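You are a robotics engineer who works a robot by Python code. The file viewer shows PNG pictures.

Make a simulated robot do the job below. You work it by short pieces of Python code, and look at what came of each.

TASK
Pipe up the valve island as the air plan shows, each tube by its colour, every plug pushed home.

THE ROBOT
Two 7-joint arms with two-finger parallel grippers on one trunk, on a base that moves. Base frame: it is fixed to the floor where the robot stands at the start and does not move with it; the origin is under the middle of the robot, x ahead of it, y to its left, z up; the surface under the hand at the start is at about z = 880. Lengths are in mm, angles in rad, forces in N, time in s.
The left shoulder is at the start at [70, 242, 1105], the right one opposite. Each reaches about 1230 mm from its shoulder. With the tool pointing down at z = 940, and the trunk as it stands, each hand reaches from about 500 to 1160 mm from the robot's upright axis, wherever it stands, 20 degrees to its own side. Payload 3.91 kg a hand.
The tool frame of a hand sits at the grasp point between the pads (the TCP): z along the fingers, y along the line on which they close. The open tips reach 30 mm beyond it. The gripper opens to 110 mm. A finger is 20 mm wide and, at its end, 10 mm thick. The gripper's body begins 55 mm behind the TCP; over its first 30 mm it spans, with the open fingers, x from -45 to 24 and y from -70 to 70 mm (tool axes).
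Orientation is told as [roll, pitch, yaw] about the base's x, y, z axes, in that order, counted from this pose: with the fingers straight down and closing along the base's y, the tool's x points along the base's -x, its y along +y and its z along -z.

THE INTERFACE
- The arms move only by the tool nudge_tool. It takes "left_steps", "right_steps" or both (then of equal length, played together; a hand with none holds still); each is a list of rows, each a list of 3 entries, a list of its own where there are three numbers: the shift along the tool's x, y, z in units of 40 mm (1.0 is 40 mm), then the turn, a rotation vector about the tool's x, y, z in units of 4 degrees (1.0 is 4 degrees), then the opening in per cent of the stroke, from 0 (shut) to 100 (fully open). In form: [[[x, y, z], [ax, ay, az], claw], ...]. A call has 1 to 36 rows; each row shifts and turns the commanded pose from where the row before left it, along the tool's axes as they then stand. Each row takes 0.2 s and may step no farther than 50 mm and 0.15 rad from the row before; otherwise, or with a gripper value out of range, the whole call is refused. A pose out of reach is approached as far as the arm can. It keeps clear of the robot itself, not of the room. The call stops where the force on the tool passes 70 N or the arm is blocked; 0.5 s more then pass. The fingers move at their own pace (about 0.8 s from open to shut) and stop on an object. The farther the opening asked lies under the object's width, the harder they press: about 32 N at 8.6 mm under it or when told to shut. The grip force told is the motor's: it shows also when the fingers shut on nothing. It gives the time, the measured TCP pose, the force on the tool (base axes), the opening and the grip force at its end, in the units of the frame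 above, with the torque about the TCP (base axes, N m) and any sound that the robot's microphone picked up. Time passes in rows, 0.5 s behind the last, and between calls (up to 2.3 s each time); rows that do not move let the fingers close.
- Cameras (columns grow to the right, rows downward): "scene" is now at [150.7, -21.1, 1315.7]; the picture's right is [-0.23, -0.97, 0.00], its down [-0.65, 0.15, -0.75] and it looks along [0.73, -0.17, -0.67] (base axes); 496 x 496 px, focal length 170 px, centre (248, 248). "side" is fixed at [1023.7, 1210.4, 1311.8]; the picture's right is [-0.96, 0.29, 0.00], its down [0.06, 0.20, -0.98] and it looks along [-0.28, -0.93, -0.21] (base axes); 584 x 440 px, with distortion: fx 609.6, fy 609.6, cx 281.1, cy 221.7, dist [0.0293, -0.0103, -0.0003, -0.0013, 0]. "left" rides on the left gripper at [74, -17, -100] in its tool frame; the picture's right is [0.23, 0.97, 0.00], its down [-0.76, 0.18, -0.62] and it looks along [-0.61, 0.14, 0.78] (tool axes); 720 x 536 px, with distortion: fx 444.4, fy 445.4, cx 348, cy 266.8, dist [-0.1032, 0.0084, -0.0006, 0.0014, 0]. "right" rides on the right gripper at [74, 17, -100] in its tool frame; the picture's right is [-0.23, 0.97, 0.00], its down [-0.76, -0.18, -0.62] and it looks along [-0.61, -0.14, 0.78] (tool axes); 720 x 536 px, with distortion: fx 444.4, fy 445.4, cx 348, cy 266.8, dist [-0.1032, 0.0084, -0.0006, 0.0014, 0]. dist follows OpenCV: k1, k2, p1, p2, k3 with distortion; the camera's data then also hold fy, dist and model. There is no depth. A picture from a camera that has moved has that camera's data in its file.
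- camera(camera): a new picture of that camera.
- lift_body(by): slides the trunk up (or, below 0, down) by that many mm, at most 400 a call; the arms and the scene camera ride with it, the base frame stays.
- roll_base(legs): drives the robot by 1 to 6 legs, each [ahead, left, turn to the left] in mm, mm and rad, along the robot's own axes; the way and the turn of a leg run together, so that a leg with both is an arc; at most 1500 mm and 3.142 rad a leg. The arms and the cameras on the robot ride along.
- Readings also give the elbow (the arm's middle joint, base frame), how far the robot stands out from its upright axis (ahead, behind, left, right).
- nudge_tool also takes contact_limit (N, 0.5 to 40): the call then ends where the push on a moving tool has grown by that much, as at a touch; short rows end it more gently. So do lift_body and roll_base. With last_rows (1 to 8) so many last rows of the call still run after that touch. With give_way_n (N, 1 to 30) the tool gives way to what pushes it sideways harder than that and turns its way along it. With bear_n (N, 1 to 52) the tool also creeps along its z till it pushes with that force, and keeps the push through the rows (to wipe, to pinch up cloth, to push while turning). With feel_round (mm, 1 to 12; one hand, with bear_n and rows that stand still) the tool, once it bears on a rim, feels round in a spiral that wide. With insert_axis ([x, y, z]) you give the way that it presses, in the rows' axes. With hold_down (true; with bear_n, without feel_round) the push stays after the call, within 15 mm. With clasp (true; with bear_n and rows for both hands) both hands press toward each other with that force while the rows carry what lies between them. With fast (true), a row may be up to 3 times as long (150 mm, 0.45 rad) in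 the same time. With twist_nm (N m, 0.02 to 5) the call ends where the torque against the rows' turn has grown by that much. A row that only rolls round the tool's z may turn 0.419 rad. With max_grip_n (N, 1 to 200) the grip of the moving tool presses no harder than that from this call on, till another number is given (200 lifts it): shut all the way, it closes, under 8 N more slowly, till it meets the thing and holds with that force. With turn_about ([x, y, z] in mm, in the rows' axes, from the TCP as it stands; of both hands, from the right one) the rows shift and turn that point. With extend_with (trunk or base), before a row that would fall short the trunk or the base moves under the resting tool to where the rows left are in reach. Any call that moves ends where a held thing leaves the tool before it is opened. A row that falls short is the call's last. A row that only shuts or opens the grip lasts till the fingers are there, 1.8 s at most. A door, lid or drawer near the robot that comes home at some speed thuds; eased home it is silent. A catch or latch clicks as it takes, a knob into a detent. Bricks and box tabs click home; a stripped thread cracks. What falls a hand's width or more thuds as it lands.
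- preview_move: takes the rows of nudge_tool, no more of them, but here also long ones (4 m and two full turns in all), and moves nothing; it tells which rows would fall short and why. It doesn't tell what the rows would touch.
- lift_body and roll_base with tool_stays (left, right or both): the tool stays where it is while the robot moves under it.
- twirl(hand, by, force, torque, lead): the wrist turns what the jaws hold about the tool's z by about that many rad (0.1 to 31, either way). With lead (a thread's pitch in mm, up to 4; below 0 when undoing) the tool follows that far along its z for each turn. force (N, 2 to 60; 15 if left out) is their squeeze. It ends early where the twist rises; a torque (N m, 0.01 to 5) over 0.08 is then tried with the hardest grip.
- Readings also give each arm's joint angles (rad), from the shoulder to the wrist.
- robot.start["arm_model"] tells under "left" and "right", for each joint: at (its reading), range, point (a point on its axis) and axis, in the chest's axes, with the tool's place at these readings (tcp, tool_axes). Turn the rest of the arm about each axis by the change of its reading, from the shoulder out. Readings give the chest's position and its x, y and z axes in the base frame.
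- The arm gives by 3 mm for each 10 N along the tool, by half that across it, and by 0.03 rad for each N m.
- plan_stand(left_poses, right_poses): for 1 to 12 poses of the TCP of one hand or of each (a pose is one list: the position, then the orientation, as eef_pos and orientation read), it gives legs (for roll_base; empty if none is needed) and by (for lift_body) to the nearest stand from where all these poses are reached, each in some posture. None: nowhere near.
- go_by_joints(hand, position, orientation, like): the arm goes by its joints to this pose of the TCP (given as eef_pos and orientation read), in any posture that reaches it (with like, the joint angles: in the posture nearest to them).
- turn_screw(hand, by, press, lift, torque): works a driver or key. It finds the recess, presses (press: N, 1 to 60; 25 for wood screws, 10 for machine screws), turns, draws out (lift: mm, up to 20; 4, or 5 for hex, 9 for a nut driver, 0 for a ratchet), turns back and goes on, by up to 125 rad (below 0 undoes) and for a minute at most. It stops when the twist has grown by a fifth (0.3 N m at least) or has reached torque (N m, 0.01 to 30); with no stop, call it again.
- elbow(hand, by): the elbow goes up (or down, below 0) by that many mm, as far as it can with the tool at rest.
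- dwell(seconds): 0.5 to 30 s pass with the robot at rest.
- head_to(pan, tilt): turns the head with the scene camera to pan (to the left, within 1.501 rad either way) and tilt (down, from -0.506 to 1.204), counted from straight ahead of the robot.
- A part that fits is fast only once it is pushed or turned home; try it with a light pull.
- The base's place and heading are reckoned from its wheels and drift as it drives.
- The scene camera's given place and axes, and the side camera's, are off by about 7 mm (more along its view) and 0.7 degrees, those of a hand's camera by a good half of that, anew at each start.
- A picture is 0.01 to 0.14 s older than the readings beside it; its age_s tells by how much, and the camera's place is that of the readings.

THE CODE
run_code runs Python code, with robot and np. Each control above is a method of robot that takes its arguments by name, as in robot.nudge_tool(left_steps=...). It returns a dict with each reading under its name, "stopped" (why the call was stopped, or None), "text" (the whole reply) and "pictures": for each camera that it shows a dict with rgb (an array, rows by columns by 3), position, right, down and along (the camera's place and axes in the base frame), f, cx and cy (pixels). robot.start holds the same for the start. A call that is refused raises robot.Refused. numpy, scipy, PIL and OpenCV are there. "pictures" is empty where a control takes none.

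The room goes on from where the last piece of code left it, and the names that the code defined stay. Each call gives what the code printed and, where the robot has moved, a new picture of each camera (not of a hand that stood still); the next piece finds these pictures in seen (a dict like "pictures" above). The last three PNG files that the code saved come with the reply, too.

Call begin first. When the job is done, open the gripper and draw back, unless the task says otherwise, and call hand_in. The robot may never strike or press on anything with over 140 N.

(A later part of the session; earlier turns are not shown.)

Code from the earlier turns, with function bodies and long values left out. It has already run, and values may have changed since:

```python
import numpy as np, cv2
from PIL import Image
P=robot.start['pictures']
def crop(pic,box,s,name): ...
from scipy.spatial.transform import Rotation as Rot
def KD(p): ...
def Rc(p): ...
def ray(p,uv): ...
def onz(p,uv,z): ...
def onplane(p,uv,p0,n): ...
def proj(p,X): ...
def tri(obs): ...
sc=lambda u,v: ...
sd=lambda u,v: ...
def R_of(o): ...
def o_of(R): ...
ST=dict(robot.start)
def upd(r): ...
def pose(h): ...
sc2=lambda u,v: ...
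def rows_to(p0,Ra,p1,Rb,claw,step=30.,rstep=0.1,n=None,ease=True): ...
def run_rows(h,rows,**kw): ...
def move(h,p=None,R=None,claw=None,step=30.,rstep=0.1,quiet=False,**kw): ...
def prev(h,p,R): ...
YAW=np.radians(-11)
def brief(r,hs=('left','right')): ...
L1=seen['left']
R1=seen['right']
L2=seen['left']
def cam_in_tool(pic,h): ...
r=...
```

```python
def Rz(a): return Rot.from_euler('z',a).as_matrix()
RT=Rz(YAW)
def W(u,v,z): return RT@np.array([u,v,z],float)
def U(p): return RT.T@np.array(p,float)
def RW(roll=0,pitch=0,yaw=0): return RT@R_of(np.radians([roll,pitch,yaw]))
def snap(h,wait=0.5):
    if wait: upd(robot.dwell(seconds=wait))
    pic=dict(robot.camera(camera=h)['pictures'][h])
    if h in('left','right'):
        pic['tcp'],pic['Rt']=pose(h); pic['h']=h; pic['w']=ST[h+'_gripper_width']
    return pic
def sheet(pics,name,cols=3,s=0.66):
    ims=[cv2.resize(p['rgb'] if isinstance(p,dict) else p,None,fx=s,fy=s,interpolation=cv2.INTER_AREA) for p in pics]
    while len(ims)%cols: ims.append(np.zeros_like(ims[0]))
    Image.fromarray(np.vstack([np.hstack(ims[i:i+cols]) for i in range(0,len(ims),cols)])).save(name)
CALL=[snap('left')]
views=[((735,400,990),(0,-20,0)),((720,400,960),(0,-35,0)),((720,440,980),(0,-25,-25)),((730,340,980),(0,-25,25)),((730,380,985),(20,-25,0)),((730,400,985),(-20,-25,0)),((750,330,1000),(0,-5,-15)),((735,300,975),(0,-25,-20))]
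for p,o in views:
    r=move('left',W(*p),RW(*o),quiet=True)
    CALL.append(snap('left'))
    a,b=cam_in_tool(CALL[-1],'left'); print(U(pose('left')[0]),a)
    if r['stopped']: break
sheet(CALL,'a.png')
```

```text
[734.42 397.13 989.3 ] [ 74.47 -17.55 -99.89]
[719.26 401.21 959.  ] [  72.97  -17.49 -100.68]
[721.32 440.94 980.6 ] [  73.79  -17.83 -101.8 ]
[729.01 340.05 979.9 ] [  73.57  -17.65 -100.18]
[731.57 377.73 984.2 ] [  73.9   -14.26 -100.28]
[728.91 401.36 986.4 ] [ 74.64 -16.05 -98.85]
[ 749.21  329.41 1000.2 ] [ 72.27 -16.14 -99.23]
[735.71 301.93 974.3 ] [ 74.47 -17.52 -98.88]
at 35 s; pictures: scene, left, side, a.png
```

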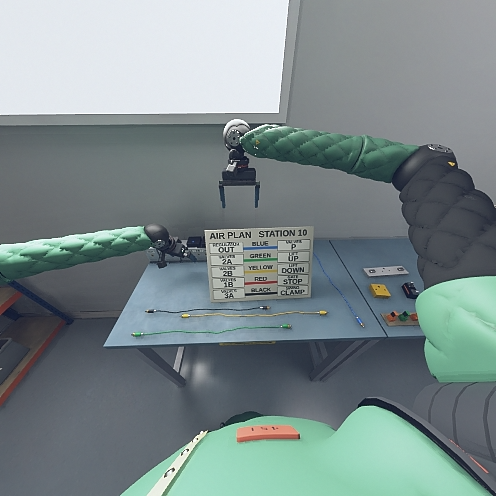

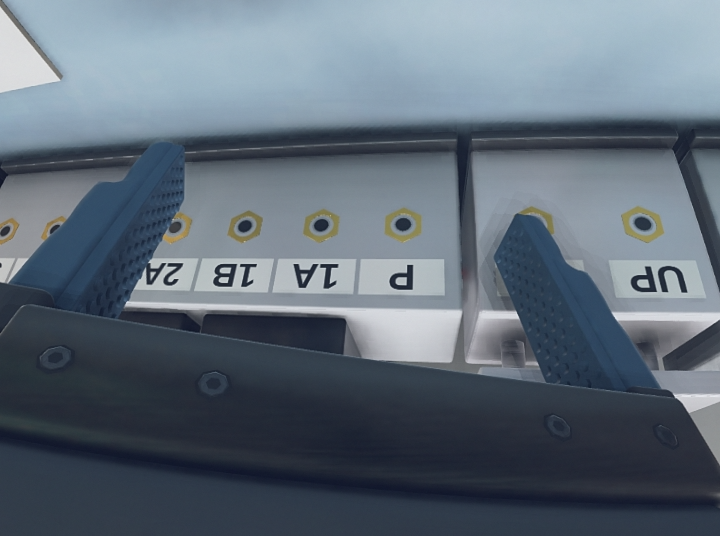

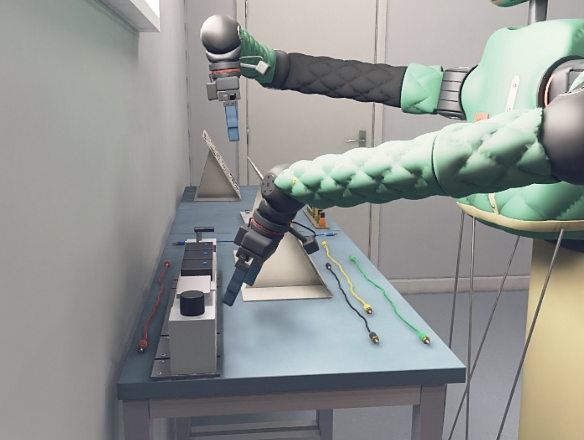

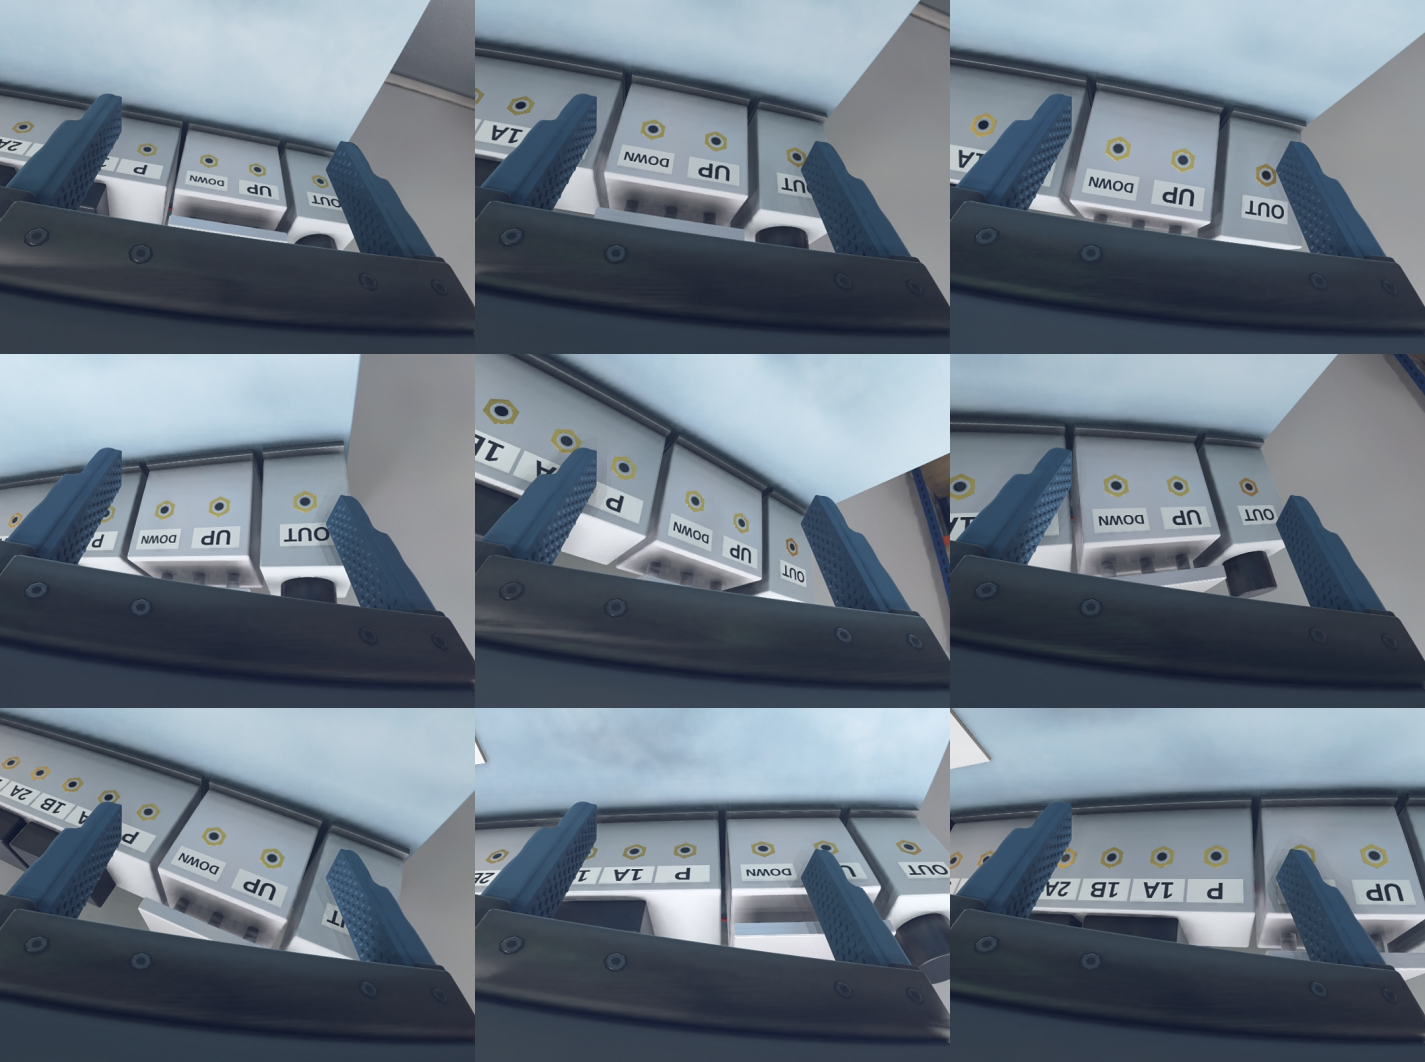

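```python
from scipy.optimize import least_squares
def hole(pic,uv,rad=9,dbg=False):
    g=cv2.cvtColor(pic['rgb'],cv2.COLOR_RGB2GRAY).astype(np.float32)
    x,y=int(round(uv[0])),int(round(uv[1])); n=rad+10
    if x-n<0 or y-n<0 or x+n>=g.shape[1] or y+n>=g.shape[0]:
        g=cv2.copyMakeBorder(g,40,40,40,40,cv2.BORDER_REPLICATE); c=g[y-n+40:y+n+41,x-n+40:x+n+41]
    else: c=g[y-n:y+n+1,x-n:x+n+1]
    s=4; C=cv2.resize(c,None,fx=s,fy=s,interpolation=cv2.INTER_CUBIC)
    B=cv2.GaussianBlur(C,(0,0),5)
    yy,xx=np.mgrid[:C.shape[0],:C.shape[1]]; cc=(n+.5)*s-.5
    B2=np.where((xx-cc)**2+(yy-cc)**2<(rad*s)**2,B,1e9); iy,ix=np.unravel_index(B2.argmin(),B.shape)
    lo=B[iy,ix]; near=((xx-ix)**2+(yy-iy)**2<(10*s)**2); hi=np.percentile(C[near],85)
    nl,lab=cv2.connectedComponents((C<(lo+hi)/2).astype(np.uint8)); m=lab==lab[iy,ix]
    if lab[iy,ix]==0 or m[0].any() or m[-1].any() or m[:,0].any() or m[:,-1].any() or hi-lo<35: return None
    return np.array([x-n+(xx[m].mean()+.5)/s-.5,y-n+(yy[m].mean()+.5)/s-.5])
man=[{'2A':(23,127),'P':(147,149),'DOWN':(208,161),'UP':(257,170),'OUT':(320,181)},
{'1A':(521,105),'DOWN':(653,129),'UP':(716,141),'OUT':(796,156)},
{'1A':(984,124),'DOWN':(1118,148),'UP':(1183,160),'OUT':(1266,175)},
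{'2A':(15,520),'DOWN':(164,510),'UP':(219,506),'OUT':(305,501)},
{'1B':(501,411),'1A':(566,441),'P':(624,467),'DOWN':(695,501),'UP':(741,523),'OUT':(792,547)},
{'1A':(960,486),'DOWN':(1116,485),'UP':(1178,486),'OUT':(1249,487)},
{'2B':(11,763),'2A':(40,773),'1B':(73,784),'1A':(109,798),'P':(148,812),'DOWN':(214,836),'UP':(272,858)},
{'2B':(497,856),'1A':(634,851),'P':(685,851),'DOWN':(763,849),'OUT':(908,848)},
{'1B':(1112,857),'1A':(1162,856),'P':(1216,856),'UP':(1374,856)}]
OBS=[]
for i,m in enumerate(man):
    for n,(x,y) in m.items():
        uv=((x-475*(i%3)+.5)/.66-.5,(y-354*(i//3)+.5)/.66-.5)
        q=hole(CALL[i],uv,5)
        if q is not None: OBS.append((i,n,q))
        else: print('miss',i,n)
names=sorted({n for _,n,_ in OBS})
X0={n:tri([(CALL[i],q) for i,m,q in OBS if m==n]) for n in names}
for n in names: print(n,U(X0[n][0]),X0[n][1])
def corr(pic,c):
    q=dict(pic); R=Rc(pic)
    q['position']=np.array(pic['position'])+R.T@c[:3]
    R2=Rot.from_rotvec(c[3:6]).as_matrix()@R
    q['right'],q['down'],q['along']=R2
    return q
def res(x):
    c=x[:6]; X=x[6:].reshape(-1,3); out=[]
    for i,n,q in OBS: out.append(proj(corr(CALL[i],c),X[names.index(n)])-q)
    return np.concatenate(out+[c[:3]/4*0.5,c[3:]/0.007*0.5])
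x=least_squares(res,np.concatenate([np.zeros(6)]+[X0[n][0] for n in names]),x_scale='jac')
print(x.x[:3],np.degrees(x.x[3:6]),np.sqrt(np.mean(x.fun[:-6]**2)))
for n,X in zip(names,x.x[6:].reshape(-1,3)): print(n,U(X))
for i in range(9): print(i,[(n,np.round(x.fun[2*k:2*k+2],1).tolist()) for k,(j,n,q) in enumerate(OBS) if j==i])
```

```text
1A [788.93 278.07 929.08] [0.6, 1.7, 0.8, 1.1, 1.7, 0.9, 1.1]
1B [790.96 241.06 926.99] [0.5, 0.4, 0.9]
2A [789.19 206.78 930.  ] [0.9, 1.8, 1.8]
2B [793.2  167.44 926.62] [0.2, 0.2]
DOWN [787.71 368.27 929.3 ] [0.7, 0.6, 1.0, 1.5, 0.8, 0.9, 2.1, 0.9]
OUT [786.63 472.92 929.2 ] [0.9, 0.7, 0.4, 1.2, 0.9, 0.7, 0.9]
P [790.21 313.9  926.78] [0.5, 0.9, 0.5, 0.8, 0.7]
UP [787.16 412.18 928.82] [0.4, 0.5, 1.1, 1.7, 0.5, 1.2, 1.9, 1.7]
[-3.14 -1.6  -1.72] [ 0.1   0.02 -0.62] 1.2309792604830436
1A [787.22 274.75 928.01]
1B [788.76 238.07 926.66]
2A [787.88 201.74 927.35]
2B [790.41 164.06 925.35]
DOWN [787.18 364.94 928.35]
OUT [787.35 470.63 928.67]
P [788.8  310.65 926.6 ]
UP [786.95 409.18 928.23]
0 [('2A', [0.8, 1.0]), ('P', [1.1, 1.2]), ('DOWN', [0.4, 0.8]), ('UP', [0.2, 0.3]), ('OUT', [-0.3, 1.1])]
1 [('1A', [1.8, 0.5]), ('DOWN', [1.3, 0.9]), ('UP', [1.4, 0.4]), ('OUT', [0.8, 1.4])]
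2 [('1A', [3.3, -0.9]), ('DOWN', [2.3, -1.0]), ('UP', [1.9, -1.7]), ('OUT', [0.9, -1.0])]
3 [('2A', [1.4, -1.6]), ('DOWN', [0.1, -1.0]), ('UP', [-0.4, -1.4]), ('OUT', [-0.8, -0.2])]
4 [('1B', [-0.3, -1.1]), ('1A', [0.7, -0.4]), ('P', [-0.1, -1.4]), ('DOWN', [0.9, -0.2]), ('UP', [1.2, -0.7]), ('OUT', [0.6, -0.0])]
5 [('1A', [-3.3, 1.0]), ('DOWN', [-2.0, 0.6]), ('UP', [-1.3, -0.3]), ('OUT', [-0.6, 0.4])]
6 [('2B', [0.0, 0.0]), ('2A', [-2.5, -0.2]), ('1B', [-0.8, 0.4]), ('1A', [-2.3, 0.6]), ('P', [-0.5, 0.9]), ('DOWN', [-2.8, 1.6]), ('UP', [-2.8, 1.4])]
7 [('2B', [-0.0, -0.0]), ('1A', [-0.8, -1.9]), ('P', [-0.7, -1.0]), ('DOWN', [-0.8, -1.6]), ('OUT', [-0.6, -0.8])]
8 [('1B', [1.6, 0.5]), ('1A', [1.0, 1.2]), ('P', [0.5, 0.6]), ('UP', [-0.2, 1.8])]
at 35 s; pictures: none, as the robot has not moved
```

```python
CC={'left':x.x[:6].copy(),'right':np.zeros(6)}
move('left',W(690,320,1030),RW(0,-30,0),quiet=True)
move('left',W(625,230,1030),RW(0,-45,0),claw=0)
upd(robot.dwell(seconds=0.8))
```

```text
t=38.8 stopped=None
 left pos [657.2, 105.4, 1031.9] ori [-0.001, -0.784, -0.187] F [0.6, -0.4, 0.5] T [-0.01, 0.03, 0.02] w 0.0 g 24.1
at 40 s; pictures: scene, left, side
```

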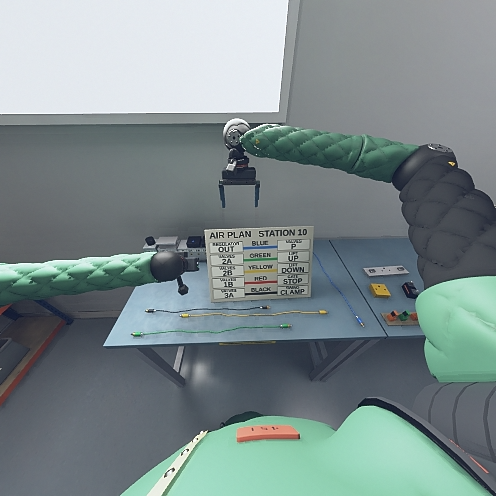

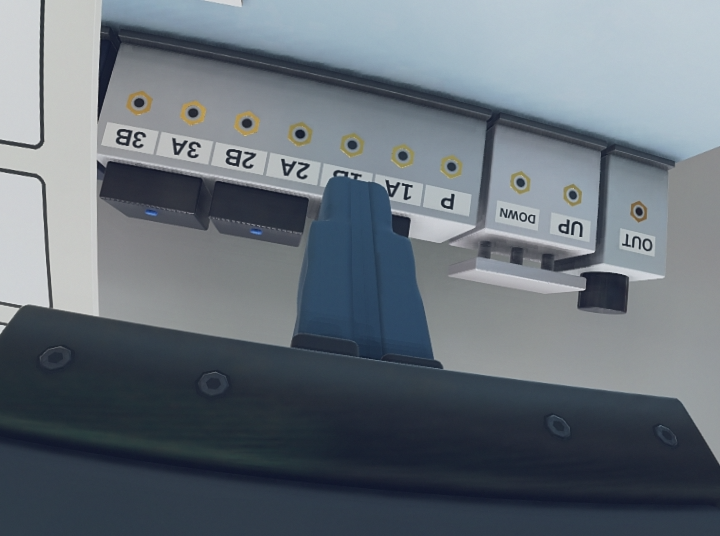

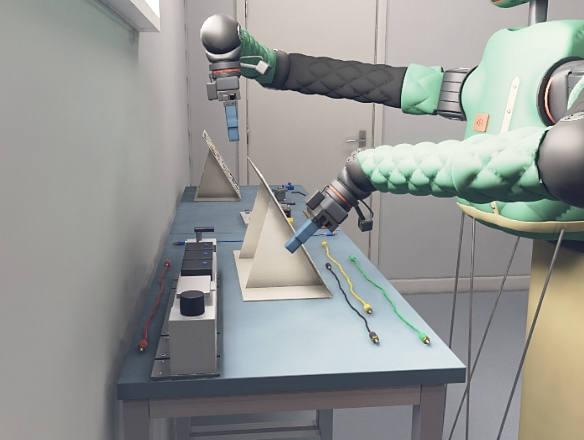

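```python
CALL.append(snap('left'))
S3=snap('scene',0)
r=move('left',W(625,150,1030),step=4,contact_limit=4)
print(U(pose('left')[0])); print(r['text'][:600])
```

```text
t=45.7 stopped=None
 left pos [643.8, 27.3, 1027.1] ori [-0.001, -0.784, -0.187] F [-0.6, 0.0, -0.7] T [0.01, 0.0, 0.02] w 0.0 g 24.3
[ 626.76  149.64 1027.1 ]
time_s: 45.7
left_eef_pos: [643.8, 27.3, 1027.1]
left_orientation: [-0.001, -0.784, -0.187]
left_contact_force: [-0.6, 0.0, -0.7]
left_wrist_torque: [0.01, 0.0, 0.02]
left_gripper_width: 0.0
left_grasp_force: 24.3
left_joint angles: [1.393, 0.674, -1.709, 2.311, 0.503, -1.438, 1.564]
left_elbow: [508.6, 551.5, 1219.9]
right_eef_pos: [738.7, -119.9, 1240.0]
right_orientation: [0.003, 0.098, -0.189]
right_contact_force: [0.3, 0.7, 0.3]
right_wrist_torque: [-0.01, -0.03, 0.02]
right_gripper_width: 110.2
right_grasp_force: 0.1
right_joint angles: [1.744, 0.696, -1.543, 1.827, -1.319, 1.688, -1.803
at 46 s; pictures: scene, left, side
```

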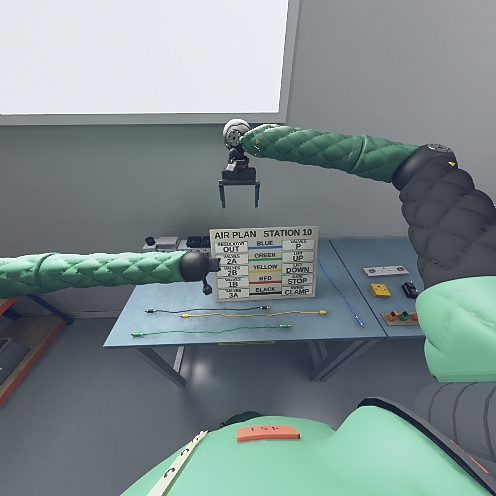

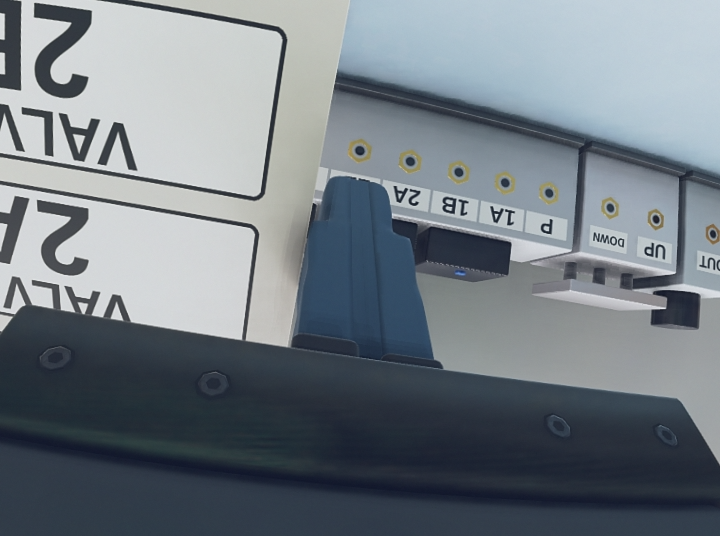

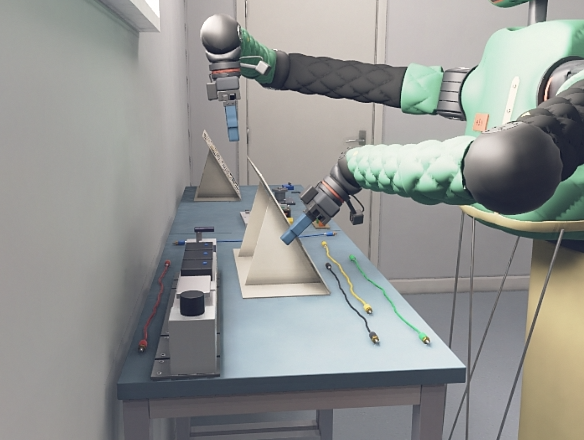

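```python
CALL.append(snap('left',0))
move('left',W(600,300,1050),RW(0,-30,0),claw=60,quiet=True)
move('left',W(470,350,980),RW(0,-10,80),claw=60)
move('right',W(600,-560,1260),RW(0,0,0))
```

```text
t=51.9 stopped=None
 left pos [528.1, 253.7, 980.9] ori [-0.002, -0.174, 1.203] F [-1.1, -0.2, 0.9] T [-0.02, -0.07, -0.06] w 65.5 g 0.0
t=58.4 stopped=None
 right pos [481.3, -666.6, 1265.3] ori [-0.004, 0.006, -0.197] F [-0.2, 1.0, 1.5] T [-0.01, -0.02, 0.02] w 110.2 g 0.1
at 58 s; pictures: scene, right, left, side
```

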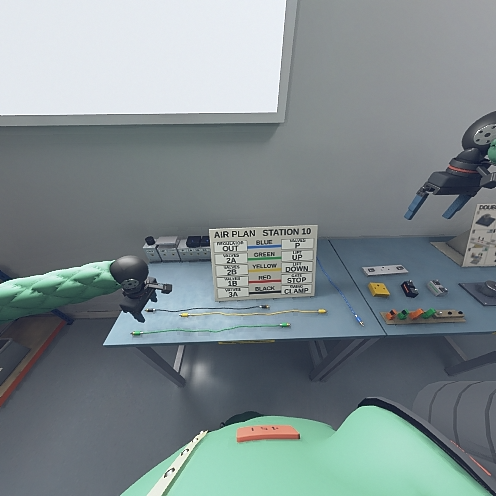

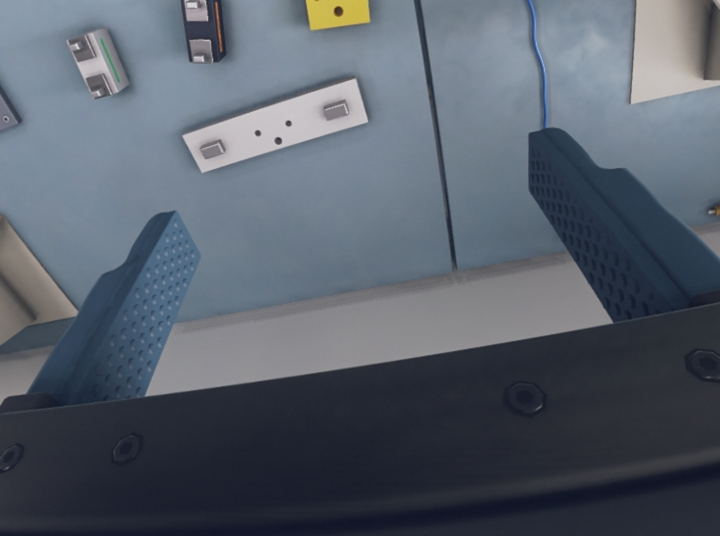

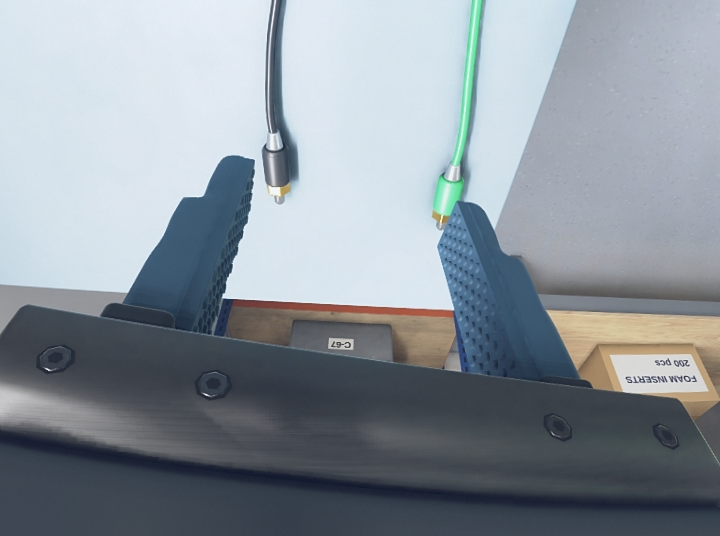

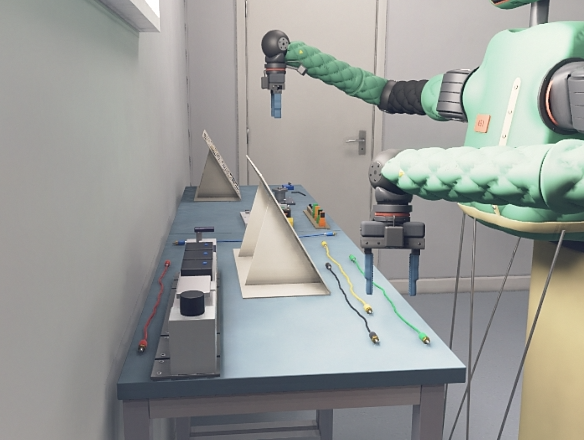

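```python
R2=seen['right']; L3=seen['left']
for n,uv in [('strip a',(367,122)),('strip b',(201,173)),('strip c',(355,78)),('seam back',(455,270)),('seam f',(418,0)),('plan BR',(631,103)),('plan2',(78,314)),('plan2b',(3,215)),('back edge',(180,322)),('wall',(300,315)),('blue',(546,125)),('red tip',(708,211))]:
    print(n,U(onz(R2,uv,875)))
def cp(p): return corr(p,CC[p['h']]) if 'h' in p else p
move('left',W(560,400,960),RW(0,0,80),claw=0,quiet=True)
upd(robot.dwell(seconds=0.6))
move('left',W(560,400,920),quiet=True)
r=move('left',W(560,400,895),step=1.5,contact_limit=2.5)
print(U(pose('left')[0]))
pk=snap('left'); print(ST['left_mean force'], pk['tcp'], cp(pk)['position']-pk['Rt']@np.array([74,-17,-100]))
move('left',W(560,400,950),quiet=True)
move('left',W(540,385,935),RW(0,-10,180-13),claw=100,quiet=True) if False else None
```

```text
strip a [ 704.   -568.23  875.  ]
strip b [ 717.94 -779.05  875.  ]
strip c [ 653.44 -570.58  875.  ]
seam back [ 941.47 -490.69  875.  ]
seam f [ 593.18 -493.41  875.  ]
plan BR [ 744.32 -269.55  875.  ]
plan2 [  896.42 -1086.41   875.  ]
plan2b [  703.59 -1082.97   875.  ]
back edge [ 949.27 -924.62  875.  ]
wall [ 976.47 -731.44  875.  ]
blue [ 751.57 -367.86  875.  ]
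red tip [ 919.06 -137.59  875.  ]
t=64.6 stopped=stopped in row 11 (left hand): the force on the tool changed by as much as was asked; the commanded pose now lies on the row's line, as far along as the tool got
 left pos [624.5, 286.6, 910.4] ori [0.003, 0.001, 1.207] F [-0.5, -0.2, 1.1] T [-0.02, 0.05, -0.02] w 0.0 g 24.4
[558.34 400.49 910.4 ]
[-0.33, 0.08, 0.2] [624.6 286.6 910.4] [627.82 283.8  910.41]
at 66 s; pictures: scene, left, side
```

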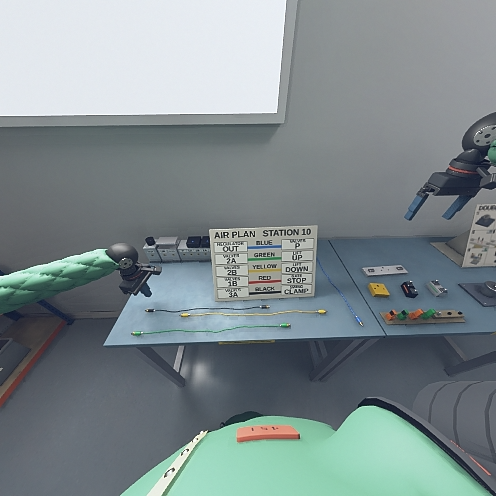

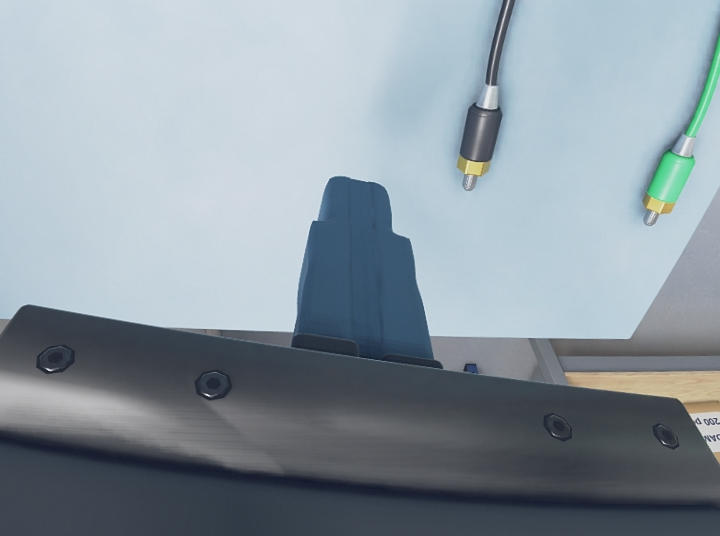

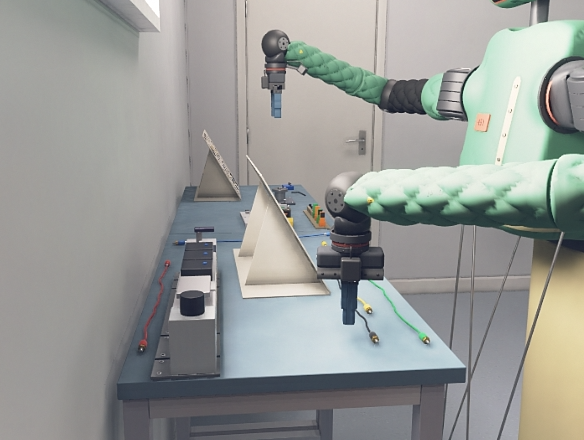

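```python
L4=seen['left']
for q in (L3,L4): q['h']='left'
def rot180(a): return a[::-1,::-1]
def grid(pic,box,s,name=None,marks=()):
    im=pic['rgb'] if isinstance(pic,dict) else pic
    x0,y0,x1,y1=box
    c=cv2.resize(im[y0:y1,x0:x1],None,fx=s,fy=s,interpolation=cv2.INTER_CUBIC).copy()
    st=10 if max(x1-x0,y1-y0)<=200 else 50
    for gx in range((x0//st+1)*st,x1,st):
        X=int((gx-x0+.5)*s); cv2.line(c,(X,0),(X,8),(255,0,0),1)
        if st>10 or gx%20==0: cv2.putText(c,str(gx),(X-12,20),0,0.4,(255,0,0),1)
    for gy in range((y0//st+1)*st,y1,st):
        Y=int((gy-y0+.5)*s); cv2.line(c,(0,Y),(8,Y),(255,0,0),1)
        if st>10 or gy%20==0: cv2.putText(c,str(gy),(10,Y+4),0,0.4,(255,0,0),1)
    for m in marks:
        cv2.drawMarker(c,(int((m[0]-x0+.5)*s),int((m[1]-y0+.5)*s)),(255,0,255),cv2.MARKER_CROSS,12,1)
    if name: Image.fromarray(c).save(name)
    return c
def hcat(ims,name):
    H=max(i.shape[0] for i in ims)
    Image.fromarray(np.hstack([np.pad(i,((0,H-i.shape[0]),(0,4),(0,0))) for i in ims])).save(name)
hcat([grid(L3,(245,110,315,220),7),grid(L4,(445,75,525,205),7)],'a.png')
Image.fromarray(pk['rgb']).save('b.png')
```

```text
at 66 s; pictures: a.png, b.png
```

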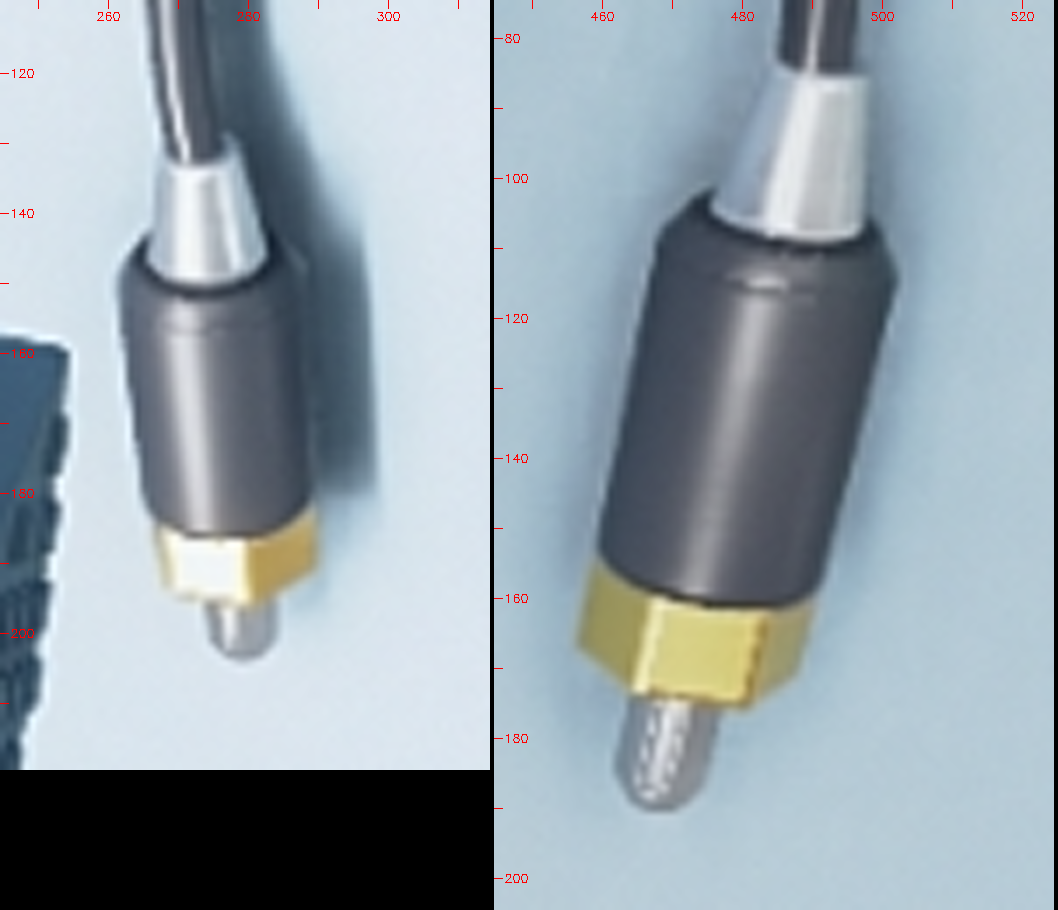

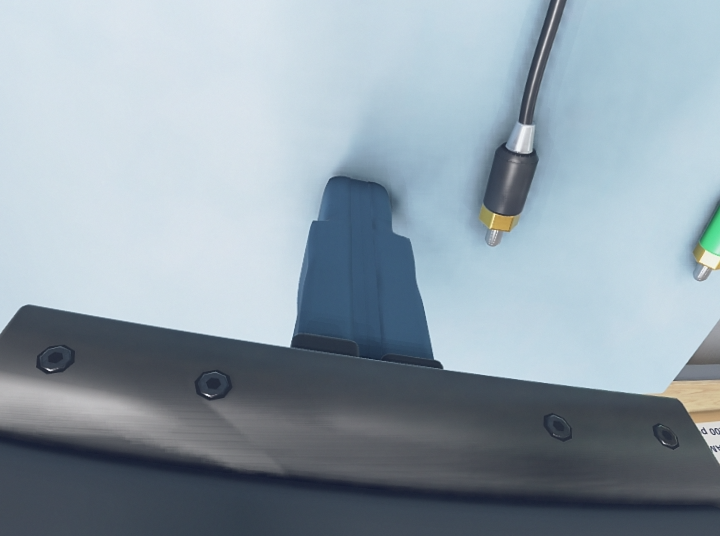

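```python
a3=lambda x,y:(245+x/7-.5,110+y/7-.5)
a4=lambda x,y:(445+(x-494)/7-.5,75+y/7-.5)
pts={'tipc':(a3(242,628),a4(663,765)),'hexfront':(a3(240,560),a4(690,655)),'bodyfront':(a3(233,500),a4(710,575)),'bodyrear':(a3(212,275),a4(778,255)),'conerear':(a3(199,148),a4(822,68))}
Xs={}
for n,(a,b) in pts.items():
    X,e=tri([(cp(L3),a),(cp(L4),b)]); Xs[n]=X; print(n,U(X),e,U(onz(cp(L3),a,887)),U(onz(cp(L4),b,887)))
print('body dia',np.linalg.norm(onz(cp(L4),a4(628,400),887)-onz(cp(L4),a4(860,440),887)),'stem',np.linalg.norm(onz(cp(L4),a4(620,735),887)-onz(cp(L4),a4(714,750),887)))
print(tri([(cp(L3),a3(242,628)),(cp(L4),a4(663,765)),(cp(pk),(493,238.5))]))
# finger tip corners projected
def tool2img(pic,q):
    return proj(cp(pic),pic['tcp']+np.atleast_2d(q)@pic['Rt'].T)
print(cam_in_tool.__name__)
mk=tool2img(pk,np.array([[10,0,30],[10,10,30],[10,-10,30],[10,0,0],[10,0,-30.]]))
print(mk)
grid(pk,(290,150,440,380),4,'a.png',mk)
```

```text
tipc [512.13 407.43 886.19] [0.5, 0.5] [512.14 406.13 887.  ] [512.09 407.52 887.  ]
hexfront [511.89 400.49 886.19] [0.2, 0.2] [511.81 399.56 887.  ] [512.02 400.34 887.  ]
bodyfront [511.93 395.25 886.09] [0.5, 0.5] [511.92 394.   887.  ] [511.94 395.31 887.  ]
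bodyrear [512.05 376.63 885.19] [0.7, 0.7] [511.97 374.69 887.  ] [512.24 376.65 887.  ]
conerear [512.08 366.41 885.51] [0.7, 0.7] [512.08 364.76 887.  ] [512.13 366.63 887.  ]
body dia 13.645738368506668 stem 5.87929039936142
(array([580.19, 301.67, 887.11]), [0.6, 0.6, 0.5])
cam_in_tool
[[364.44 180.8 ]
 [393.93 186.72]
 [334.38 174.85]
 [368.39 232.96]
 [374.18 310.51]]
at 66 s; pictures: a.png
```

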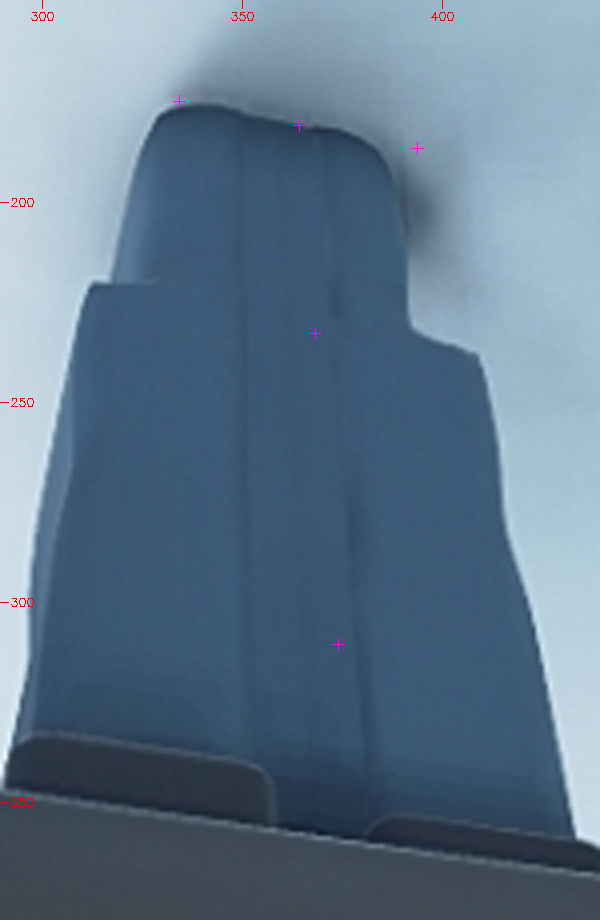

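```python
move('left',W(540,400,1080),RW(0,-20,0),quiet=True)
move('right',W(760,-480,1150),RW(0,-10,0),claw=50,quiet=True)
Ra=snap('right')
move('right',W(820,-400,1010),RW(0,-10,10),claw=50)
Rb=snap('right')
sheet([Ra,Rb],'a.png',2,1)
print(U(ST['right_elbow']),ST['right_joint angles'])
```

```text
t=75.2 stopped=None
 right pos [730.5, -550.5, 1010.8] ori [-0.001, -0.178, -0.015] F [0.6, -0.4, 0.1] T [0.01, 0.02, -0.04] w 55.3 g 0.1
[ 380.59 -698.61 1285.4 ] [1.415, 1.318, -1.592, 1.822, -1.752, 1.255, -2.59]
at 76 s; pictures: scene, right, left, side, a.png
```

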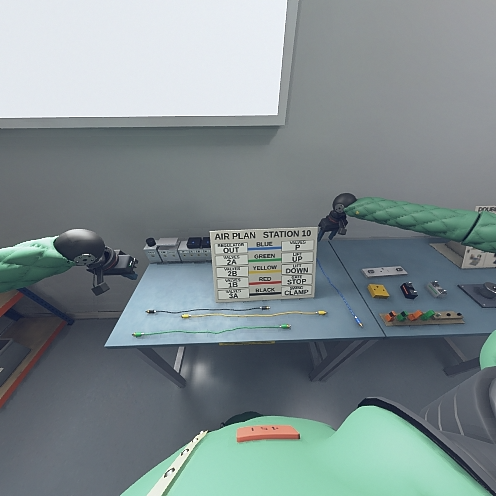

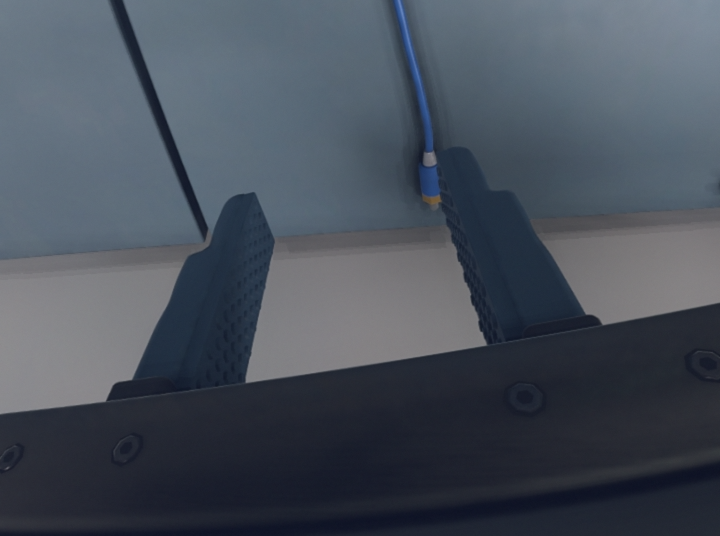

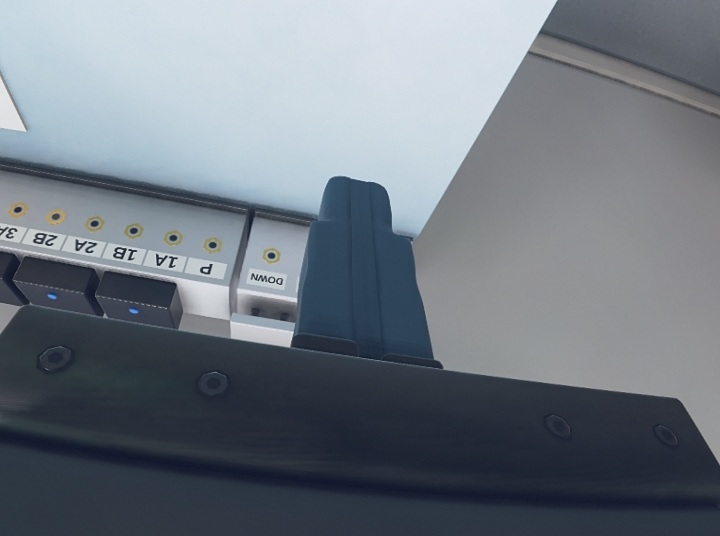

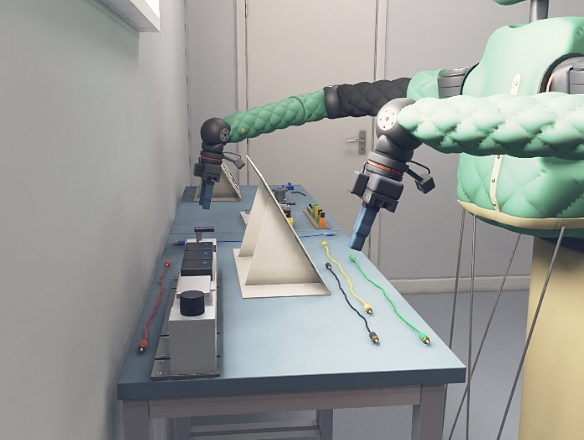

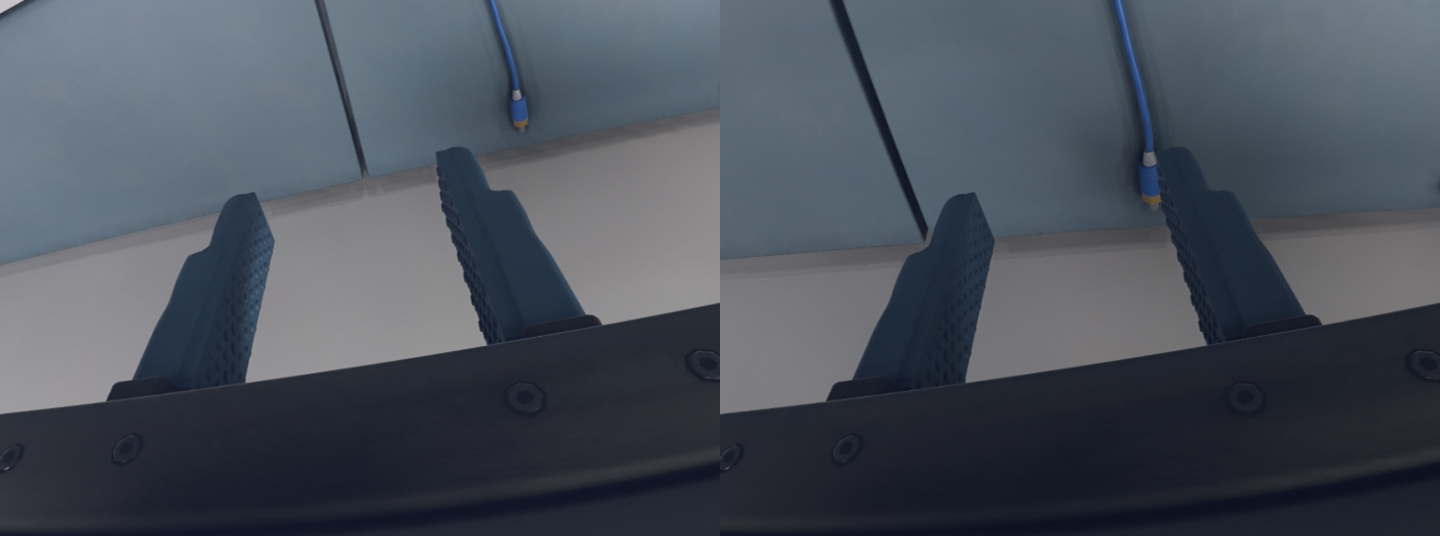

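```python
L5=dict(seen['left']);L5['h']='left'
for uv in [(541,33),(719,97)]: print('wall floor',U(onz(cp(L5),uv,0)))
for uv in [(207,242),(500,221),(0,260)]: print('table back',U(onz(Rb,uv,880)))
ZP=887.
def plug_on_table(pic,rear,tip,z=ZP):
    a=onz(cp(pic),rear,z);b=onz(cp(pic),tip,z);d=b-a;L=np.linalg.norm(d);d/=L
    g=a+(b-a)*(18.5/41)   # middle of the body
    dt=RT.T@d; yaw=np.degrees(np.arctan2(dt[1],dt[0]))
    print('plug body',U(g),'yaw %.1f len %.1f'%(yaw,L)); return g,yaw
plug_on_table(Ra,(516,91),(522,129))
g,yw=plug_on_table(Rb,(429,152),(434,206))
LEAN=-15.
def grasp_pose(g,yaw,lean=LEAN,up=0.,depth=25.):
    R=RW(0,lean,yaw); return np.array(g)-R[:,2]*(depth+up),R
p,R=grasp_pose(g,yw,up=35); print(U(p))
prev('right',p,R)
move('right',p,R,claw=40)
Rc_=snap('right')
grid(Rc_,(280,100,440,260),5,'a.png')
```

```text
wall floor [954.11 927.85   0.  ]
wall floor [ 955.58 1546.14    0.  ]
table back [ 940.43 -498.86  880.  ]
table back [ 938.46 -297.47  880.  ]
table back [ 943.22 -661.07  880.  ]
plug body [ 893.65 -348.18  887.  ] yaw 9.7 len 39.9
plug body [ 892.96 -349.87  887.  ] yaw 9.1 len 41.0
[ 877.63 -352.34  944.96]
every row is in reach
t=77.7 stopped=None
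 right pos [794.0, -510.7, 947.1] ori [0.002, -0.265, -0.032] F [0.5, -0.5, 0.4] T [0.01, 0.0, 0.05] w 44.0 g 0.0
at 78 s; pictures: scene, right, side, a.png
```

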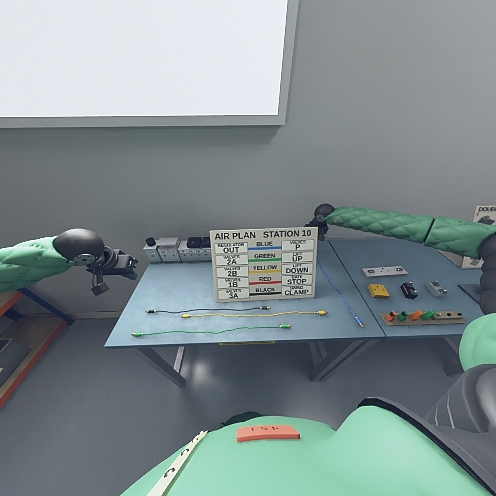

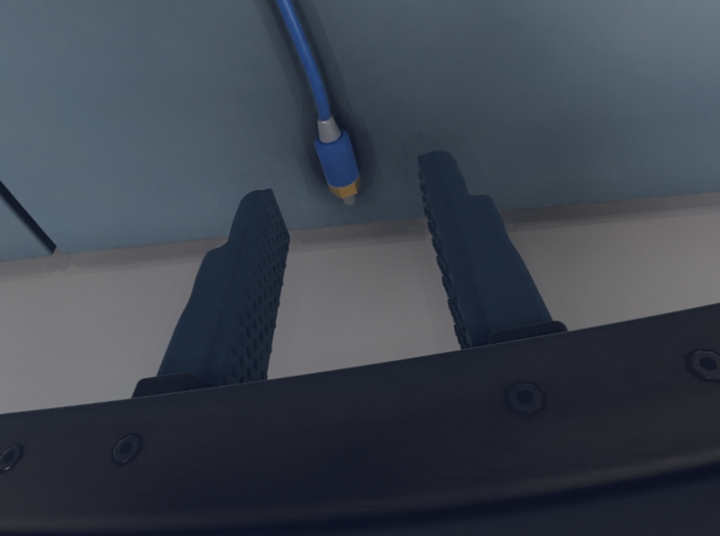

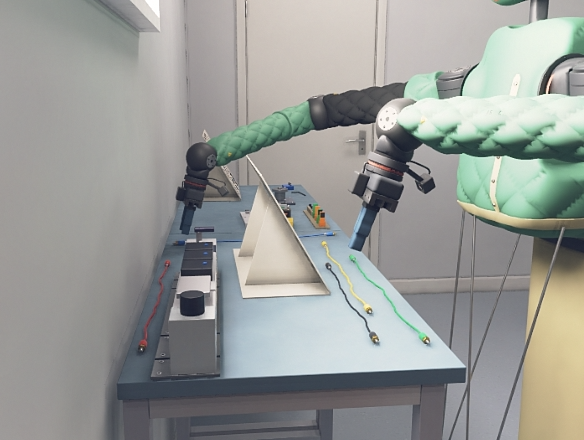

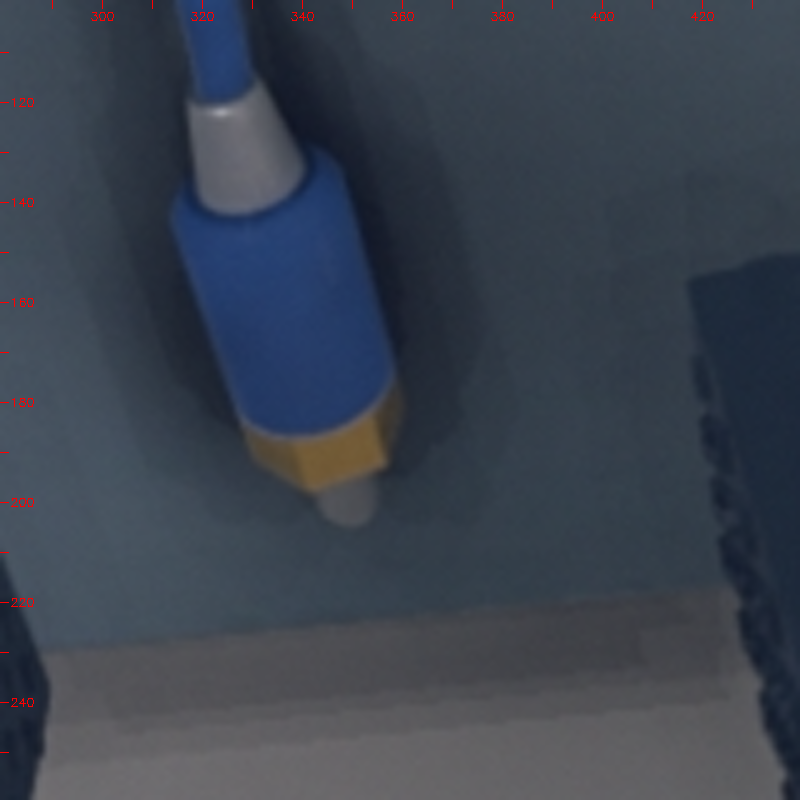

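```python
FING={'right':[(110.2,-1,10,(177,211)),(110.2,-1,-10,(201,257)),(110.2,1,10,(529,132)),(110.2,1,-10,(529,189)),(55.3,-1,10,(255,193)),(55.3,-1,-10,(274,238)),(55.3,1,10,(436,151)),(44,-1,10,(271,189)),(44,-1,-10,(289,233)),(44,1,10,(417,156))],
'left':[(110.1,-1,10,(184,146)),(110.1,-1,-10,(185,198)),(110.1,1,10,(516,214)),(110.1,1,-10,(494,259)),(65.5,-1,10,(254,159)),(65.5,1,10,(457,201)),(65.5,1,-10,(438,247))]}
def nominal(h):
    s=1 if h=='left' else -1
    q={k:P[h][k] for k in('f','fy','cx','cy','dist')}
    q['position']=np.array([74,-17*s,-100.]); M=np.array([[.2274*s,.9738,0],[-.7616,.1775*s,-.6233],[-.607,.1422*s,.7819]])
    u_,_,v_=np.linalg.svd(M); q['right'],q['down'],q['along']=u_@v_; return q
def fres(h,c,off):
    q=corr(nominal(h),c)
    return np.concatenate([proj(q,[x_,s*(w/2+off),30])-np.array(uv) for w,s,x_,uv in FING[h]])
for h in('left','right'):
    y=least_squares(lambda c:np.concatenate([fres(h,c[:6],c[6]),c[:3]/3,c[3:6]/0.007]),np.zeros(7))
    print(h,y.x[:3],np.degrees(y.x[3:6]),y.x[6],np.round(y.fun[:-6],1))
    if h=='right': CC['right']=y.x[:6].copy()
print(np.round(fres('left',CC['left'],0),1))
```

```text
left [-0.93 -0.73 -2.83] [-0.04  0.3  -0.09] 1.8965674336320906 [ 0.7 -0.7 -0.9  1.   0.6  0.1 -0.9 -0.7  0.  -0.2  0.6  0.1 -0.4  0.4]
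right [-0.14 -0.74  5.38] [ 0.44  0.13 -0.45] 1.7631001716036028 [ 0.2 -1.6  1.5 -1.4 -1.2  0.  -1.2  0.6 -1.4 -1.6  0.2  2.7  0.8 -0.2
 -0.9 -1.4  0.6  4.5  1.4 -1.2]
[ 8.7  2.2  6.8  4.3  0.3 -1.4 -1.1 -1.8  8.9  2.3 -0.2 -1.  -1.  -0.2]
at 78 s; pictures: none, as the robot has not moved
```

```python
plug_on_table(Rb,(429,152),(434,206))
g,yw=plug_on_table(Rc_,(323.7,116.5),(348.6,198))
def tcp_cam(pic):
    # TCP position as given by the camera's data (independent reading noise)
    s=1 if pic['h']=='left' else -1
    return pic['position']-pic['Rt']@np.array([74,-17*s,-100.])
def descend(h,g,yaw,lean=LEAN,claw=30,back=0.5):
    d=RT@np.array([np.cos(np.radians(yaw)),np.sin(np.radians(yaw)),0])
    g=np.array(g)-d*back
    p,R=grasp_pose(g,yaw,lean,depth=26.)
    move(h,p+[0,0,12],R,claw=claw,quiet=True,step=15)
    r=move(h,p-[0,0,6],R,step=1.2,contact_limit=3,quiet=True)
    print('want',U(p),'at',U(pose(h)[0]))
    return p,R
p,R=descend('right',g,yw)
Rd=snap('right'); print(U(tcp_cam(Rd)),ST['right_mean force'])
grid(Rd,(260,120,440,280),5,'a.png')
```

```text
plug body [ 896.33 -350.98  887.  ] yaw 8.8 len 40.8
plug body [ 894.55 -353.    887.  ] yaw 8.2 len 41.7
t=82.7 stopped=stopped in row 15 (right hand): the force on the tool changed by as much as was asked; the commanded pose now lies on the row's line, as far along as the tool got
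 right pos [804.2, -517.6, 912.2] ori [0.002, -0.261, -0.047] F [0.1, 0.8, 0.5] T [-0.03, -0.01, -0.05] w 33.4 g 0.1
want [ 887.4  -354.04  912.11] at [ 888.19 -354.64  912.2 ]
[ 888.49 -356.16  913.15] [0.2, -0.05, -0.21]
at 83 s; pictures: scene, right, side, a.png
```

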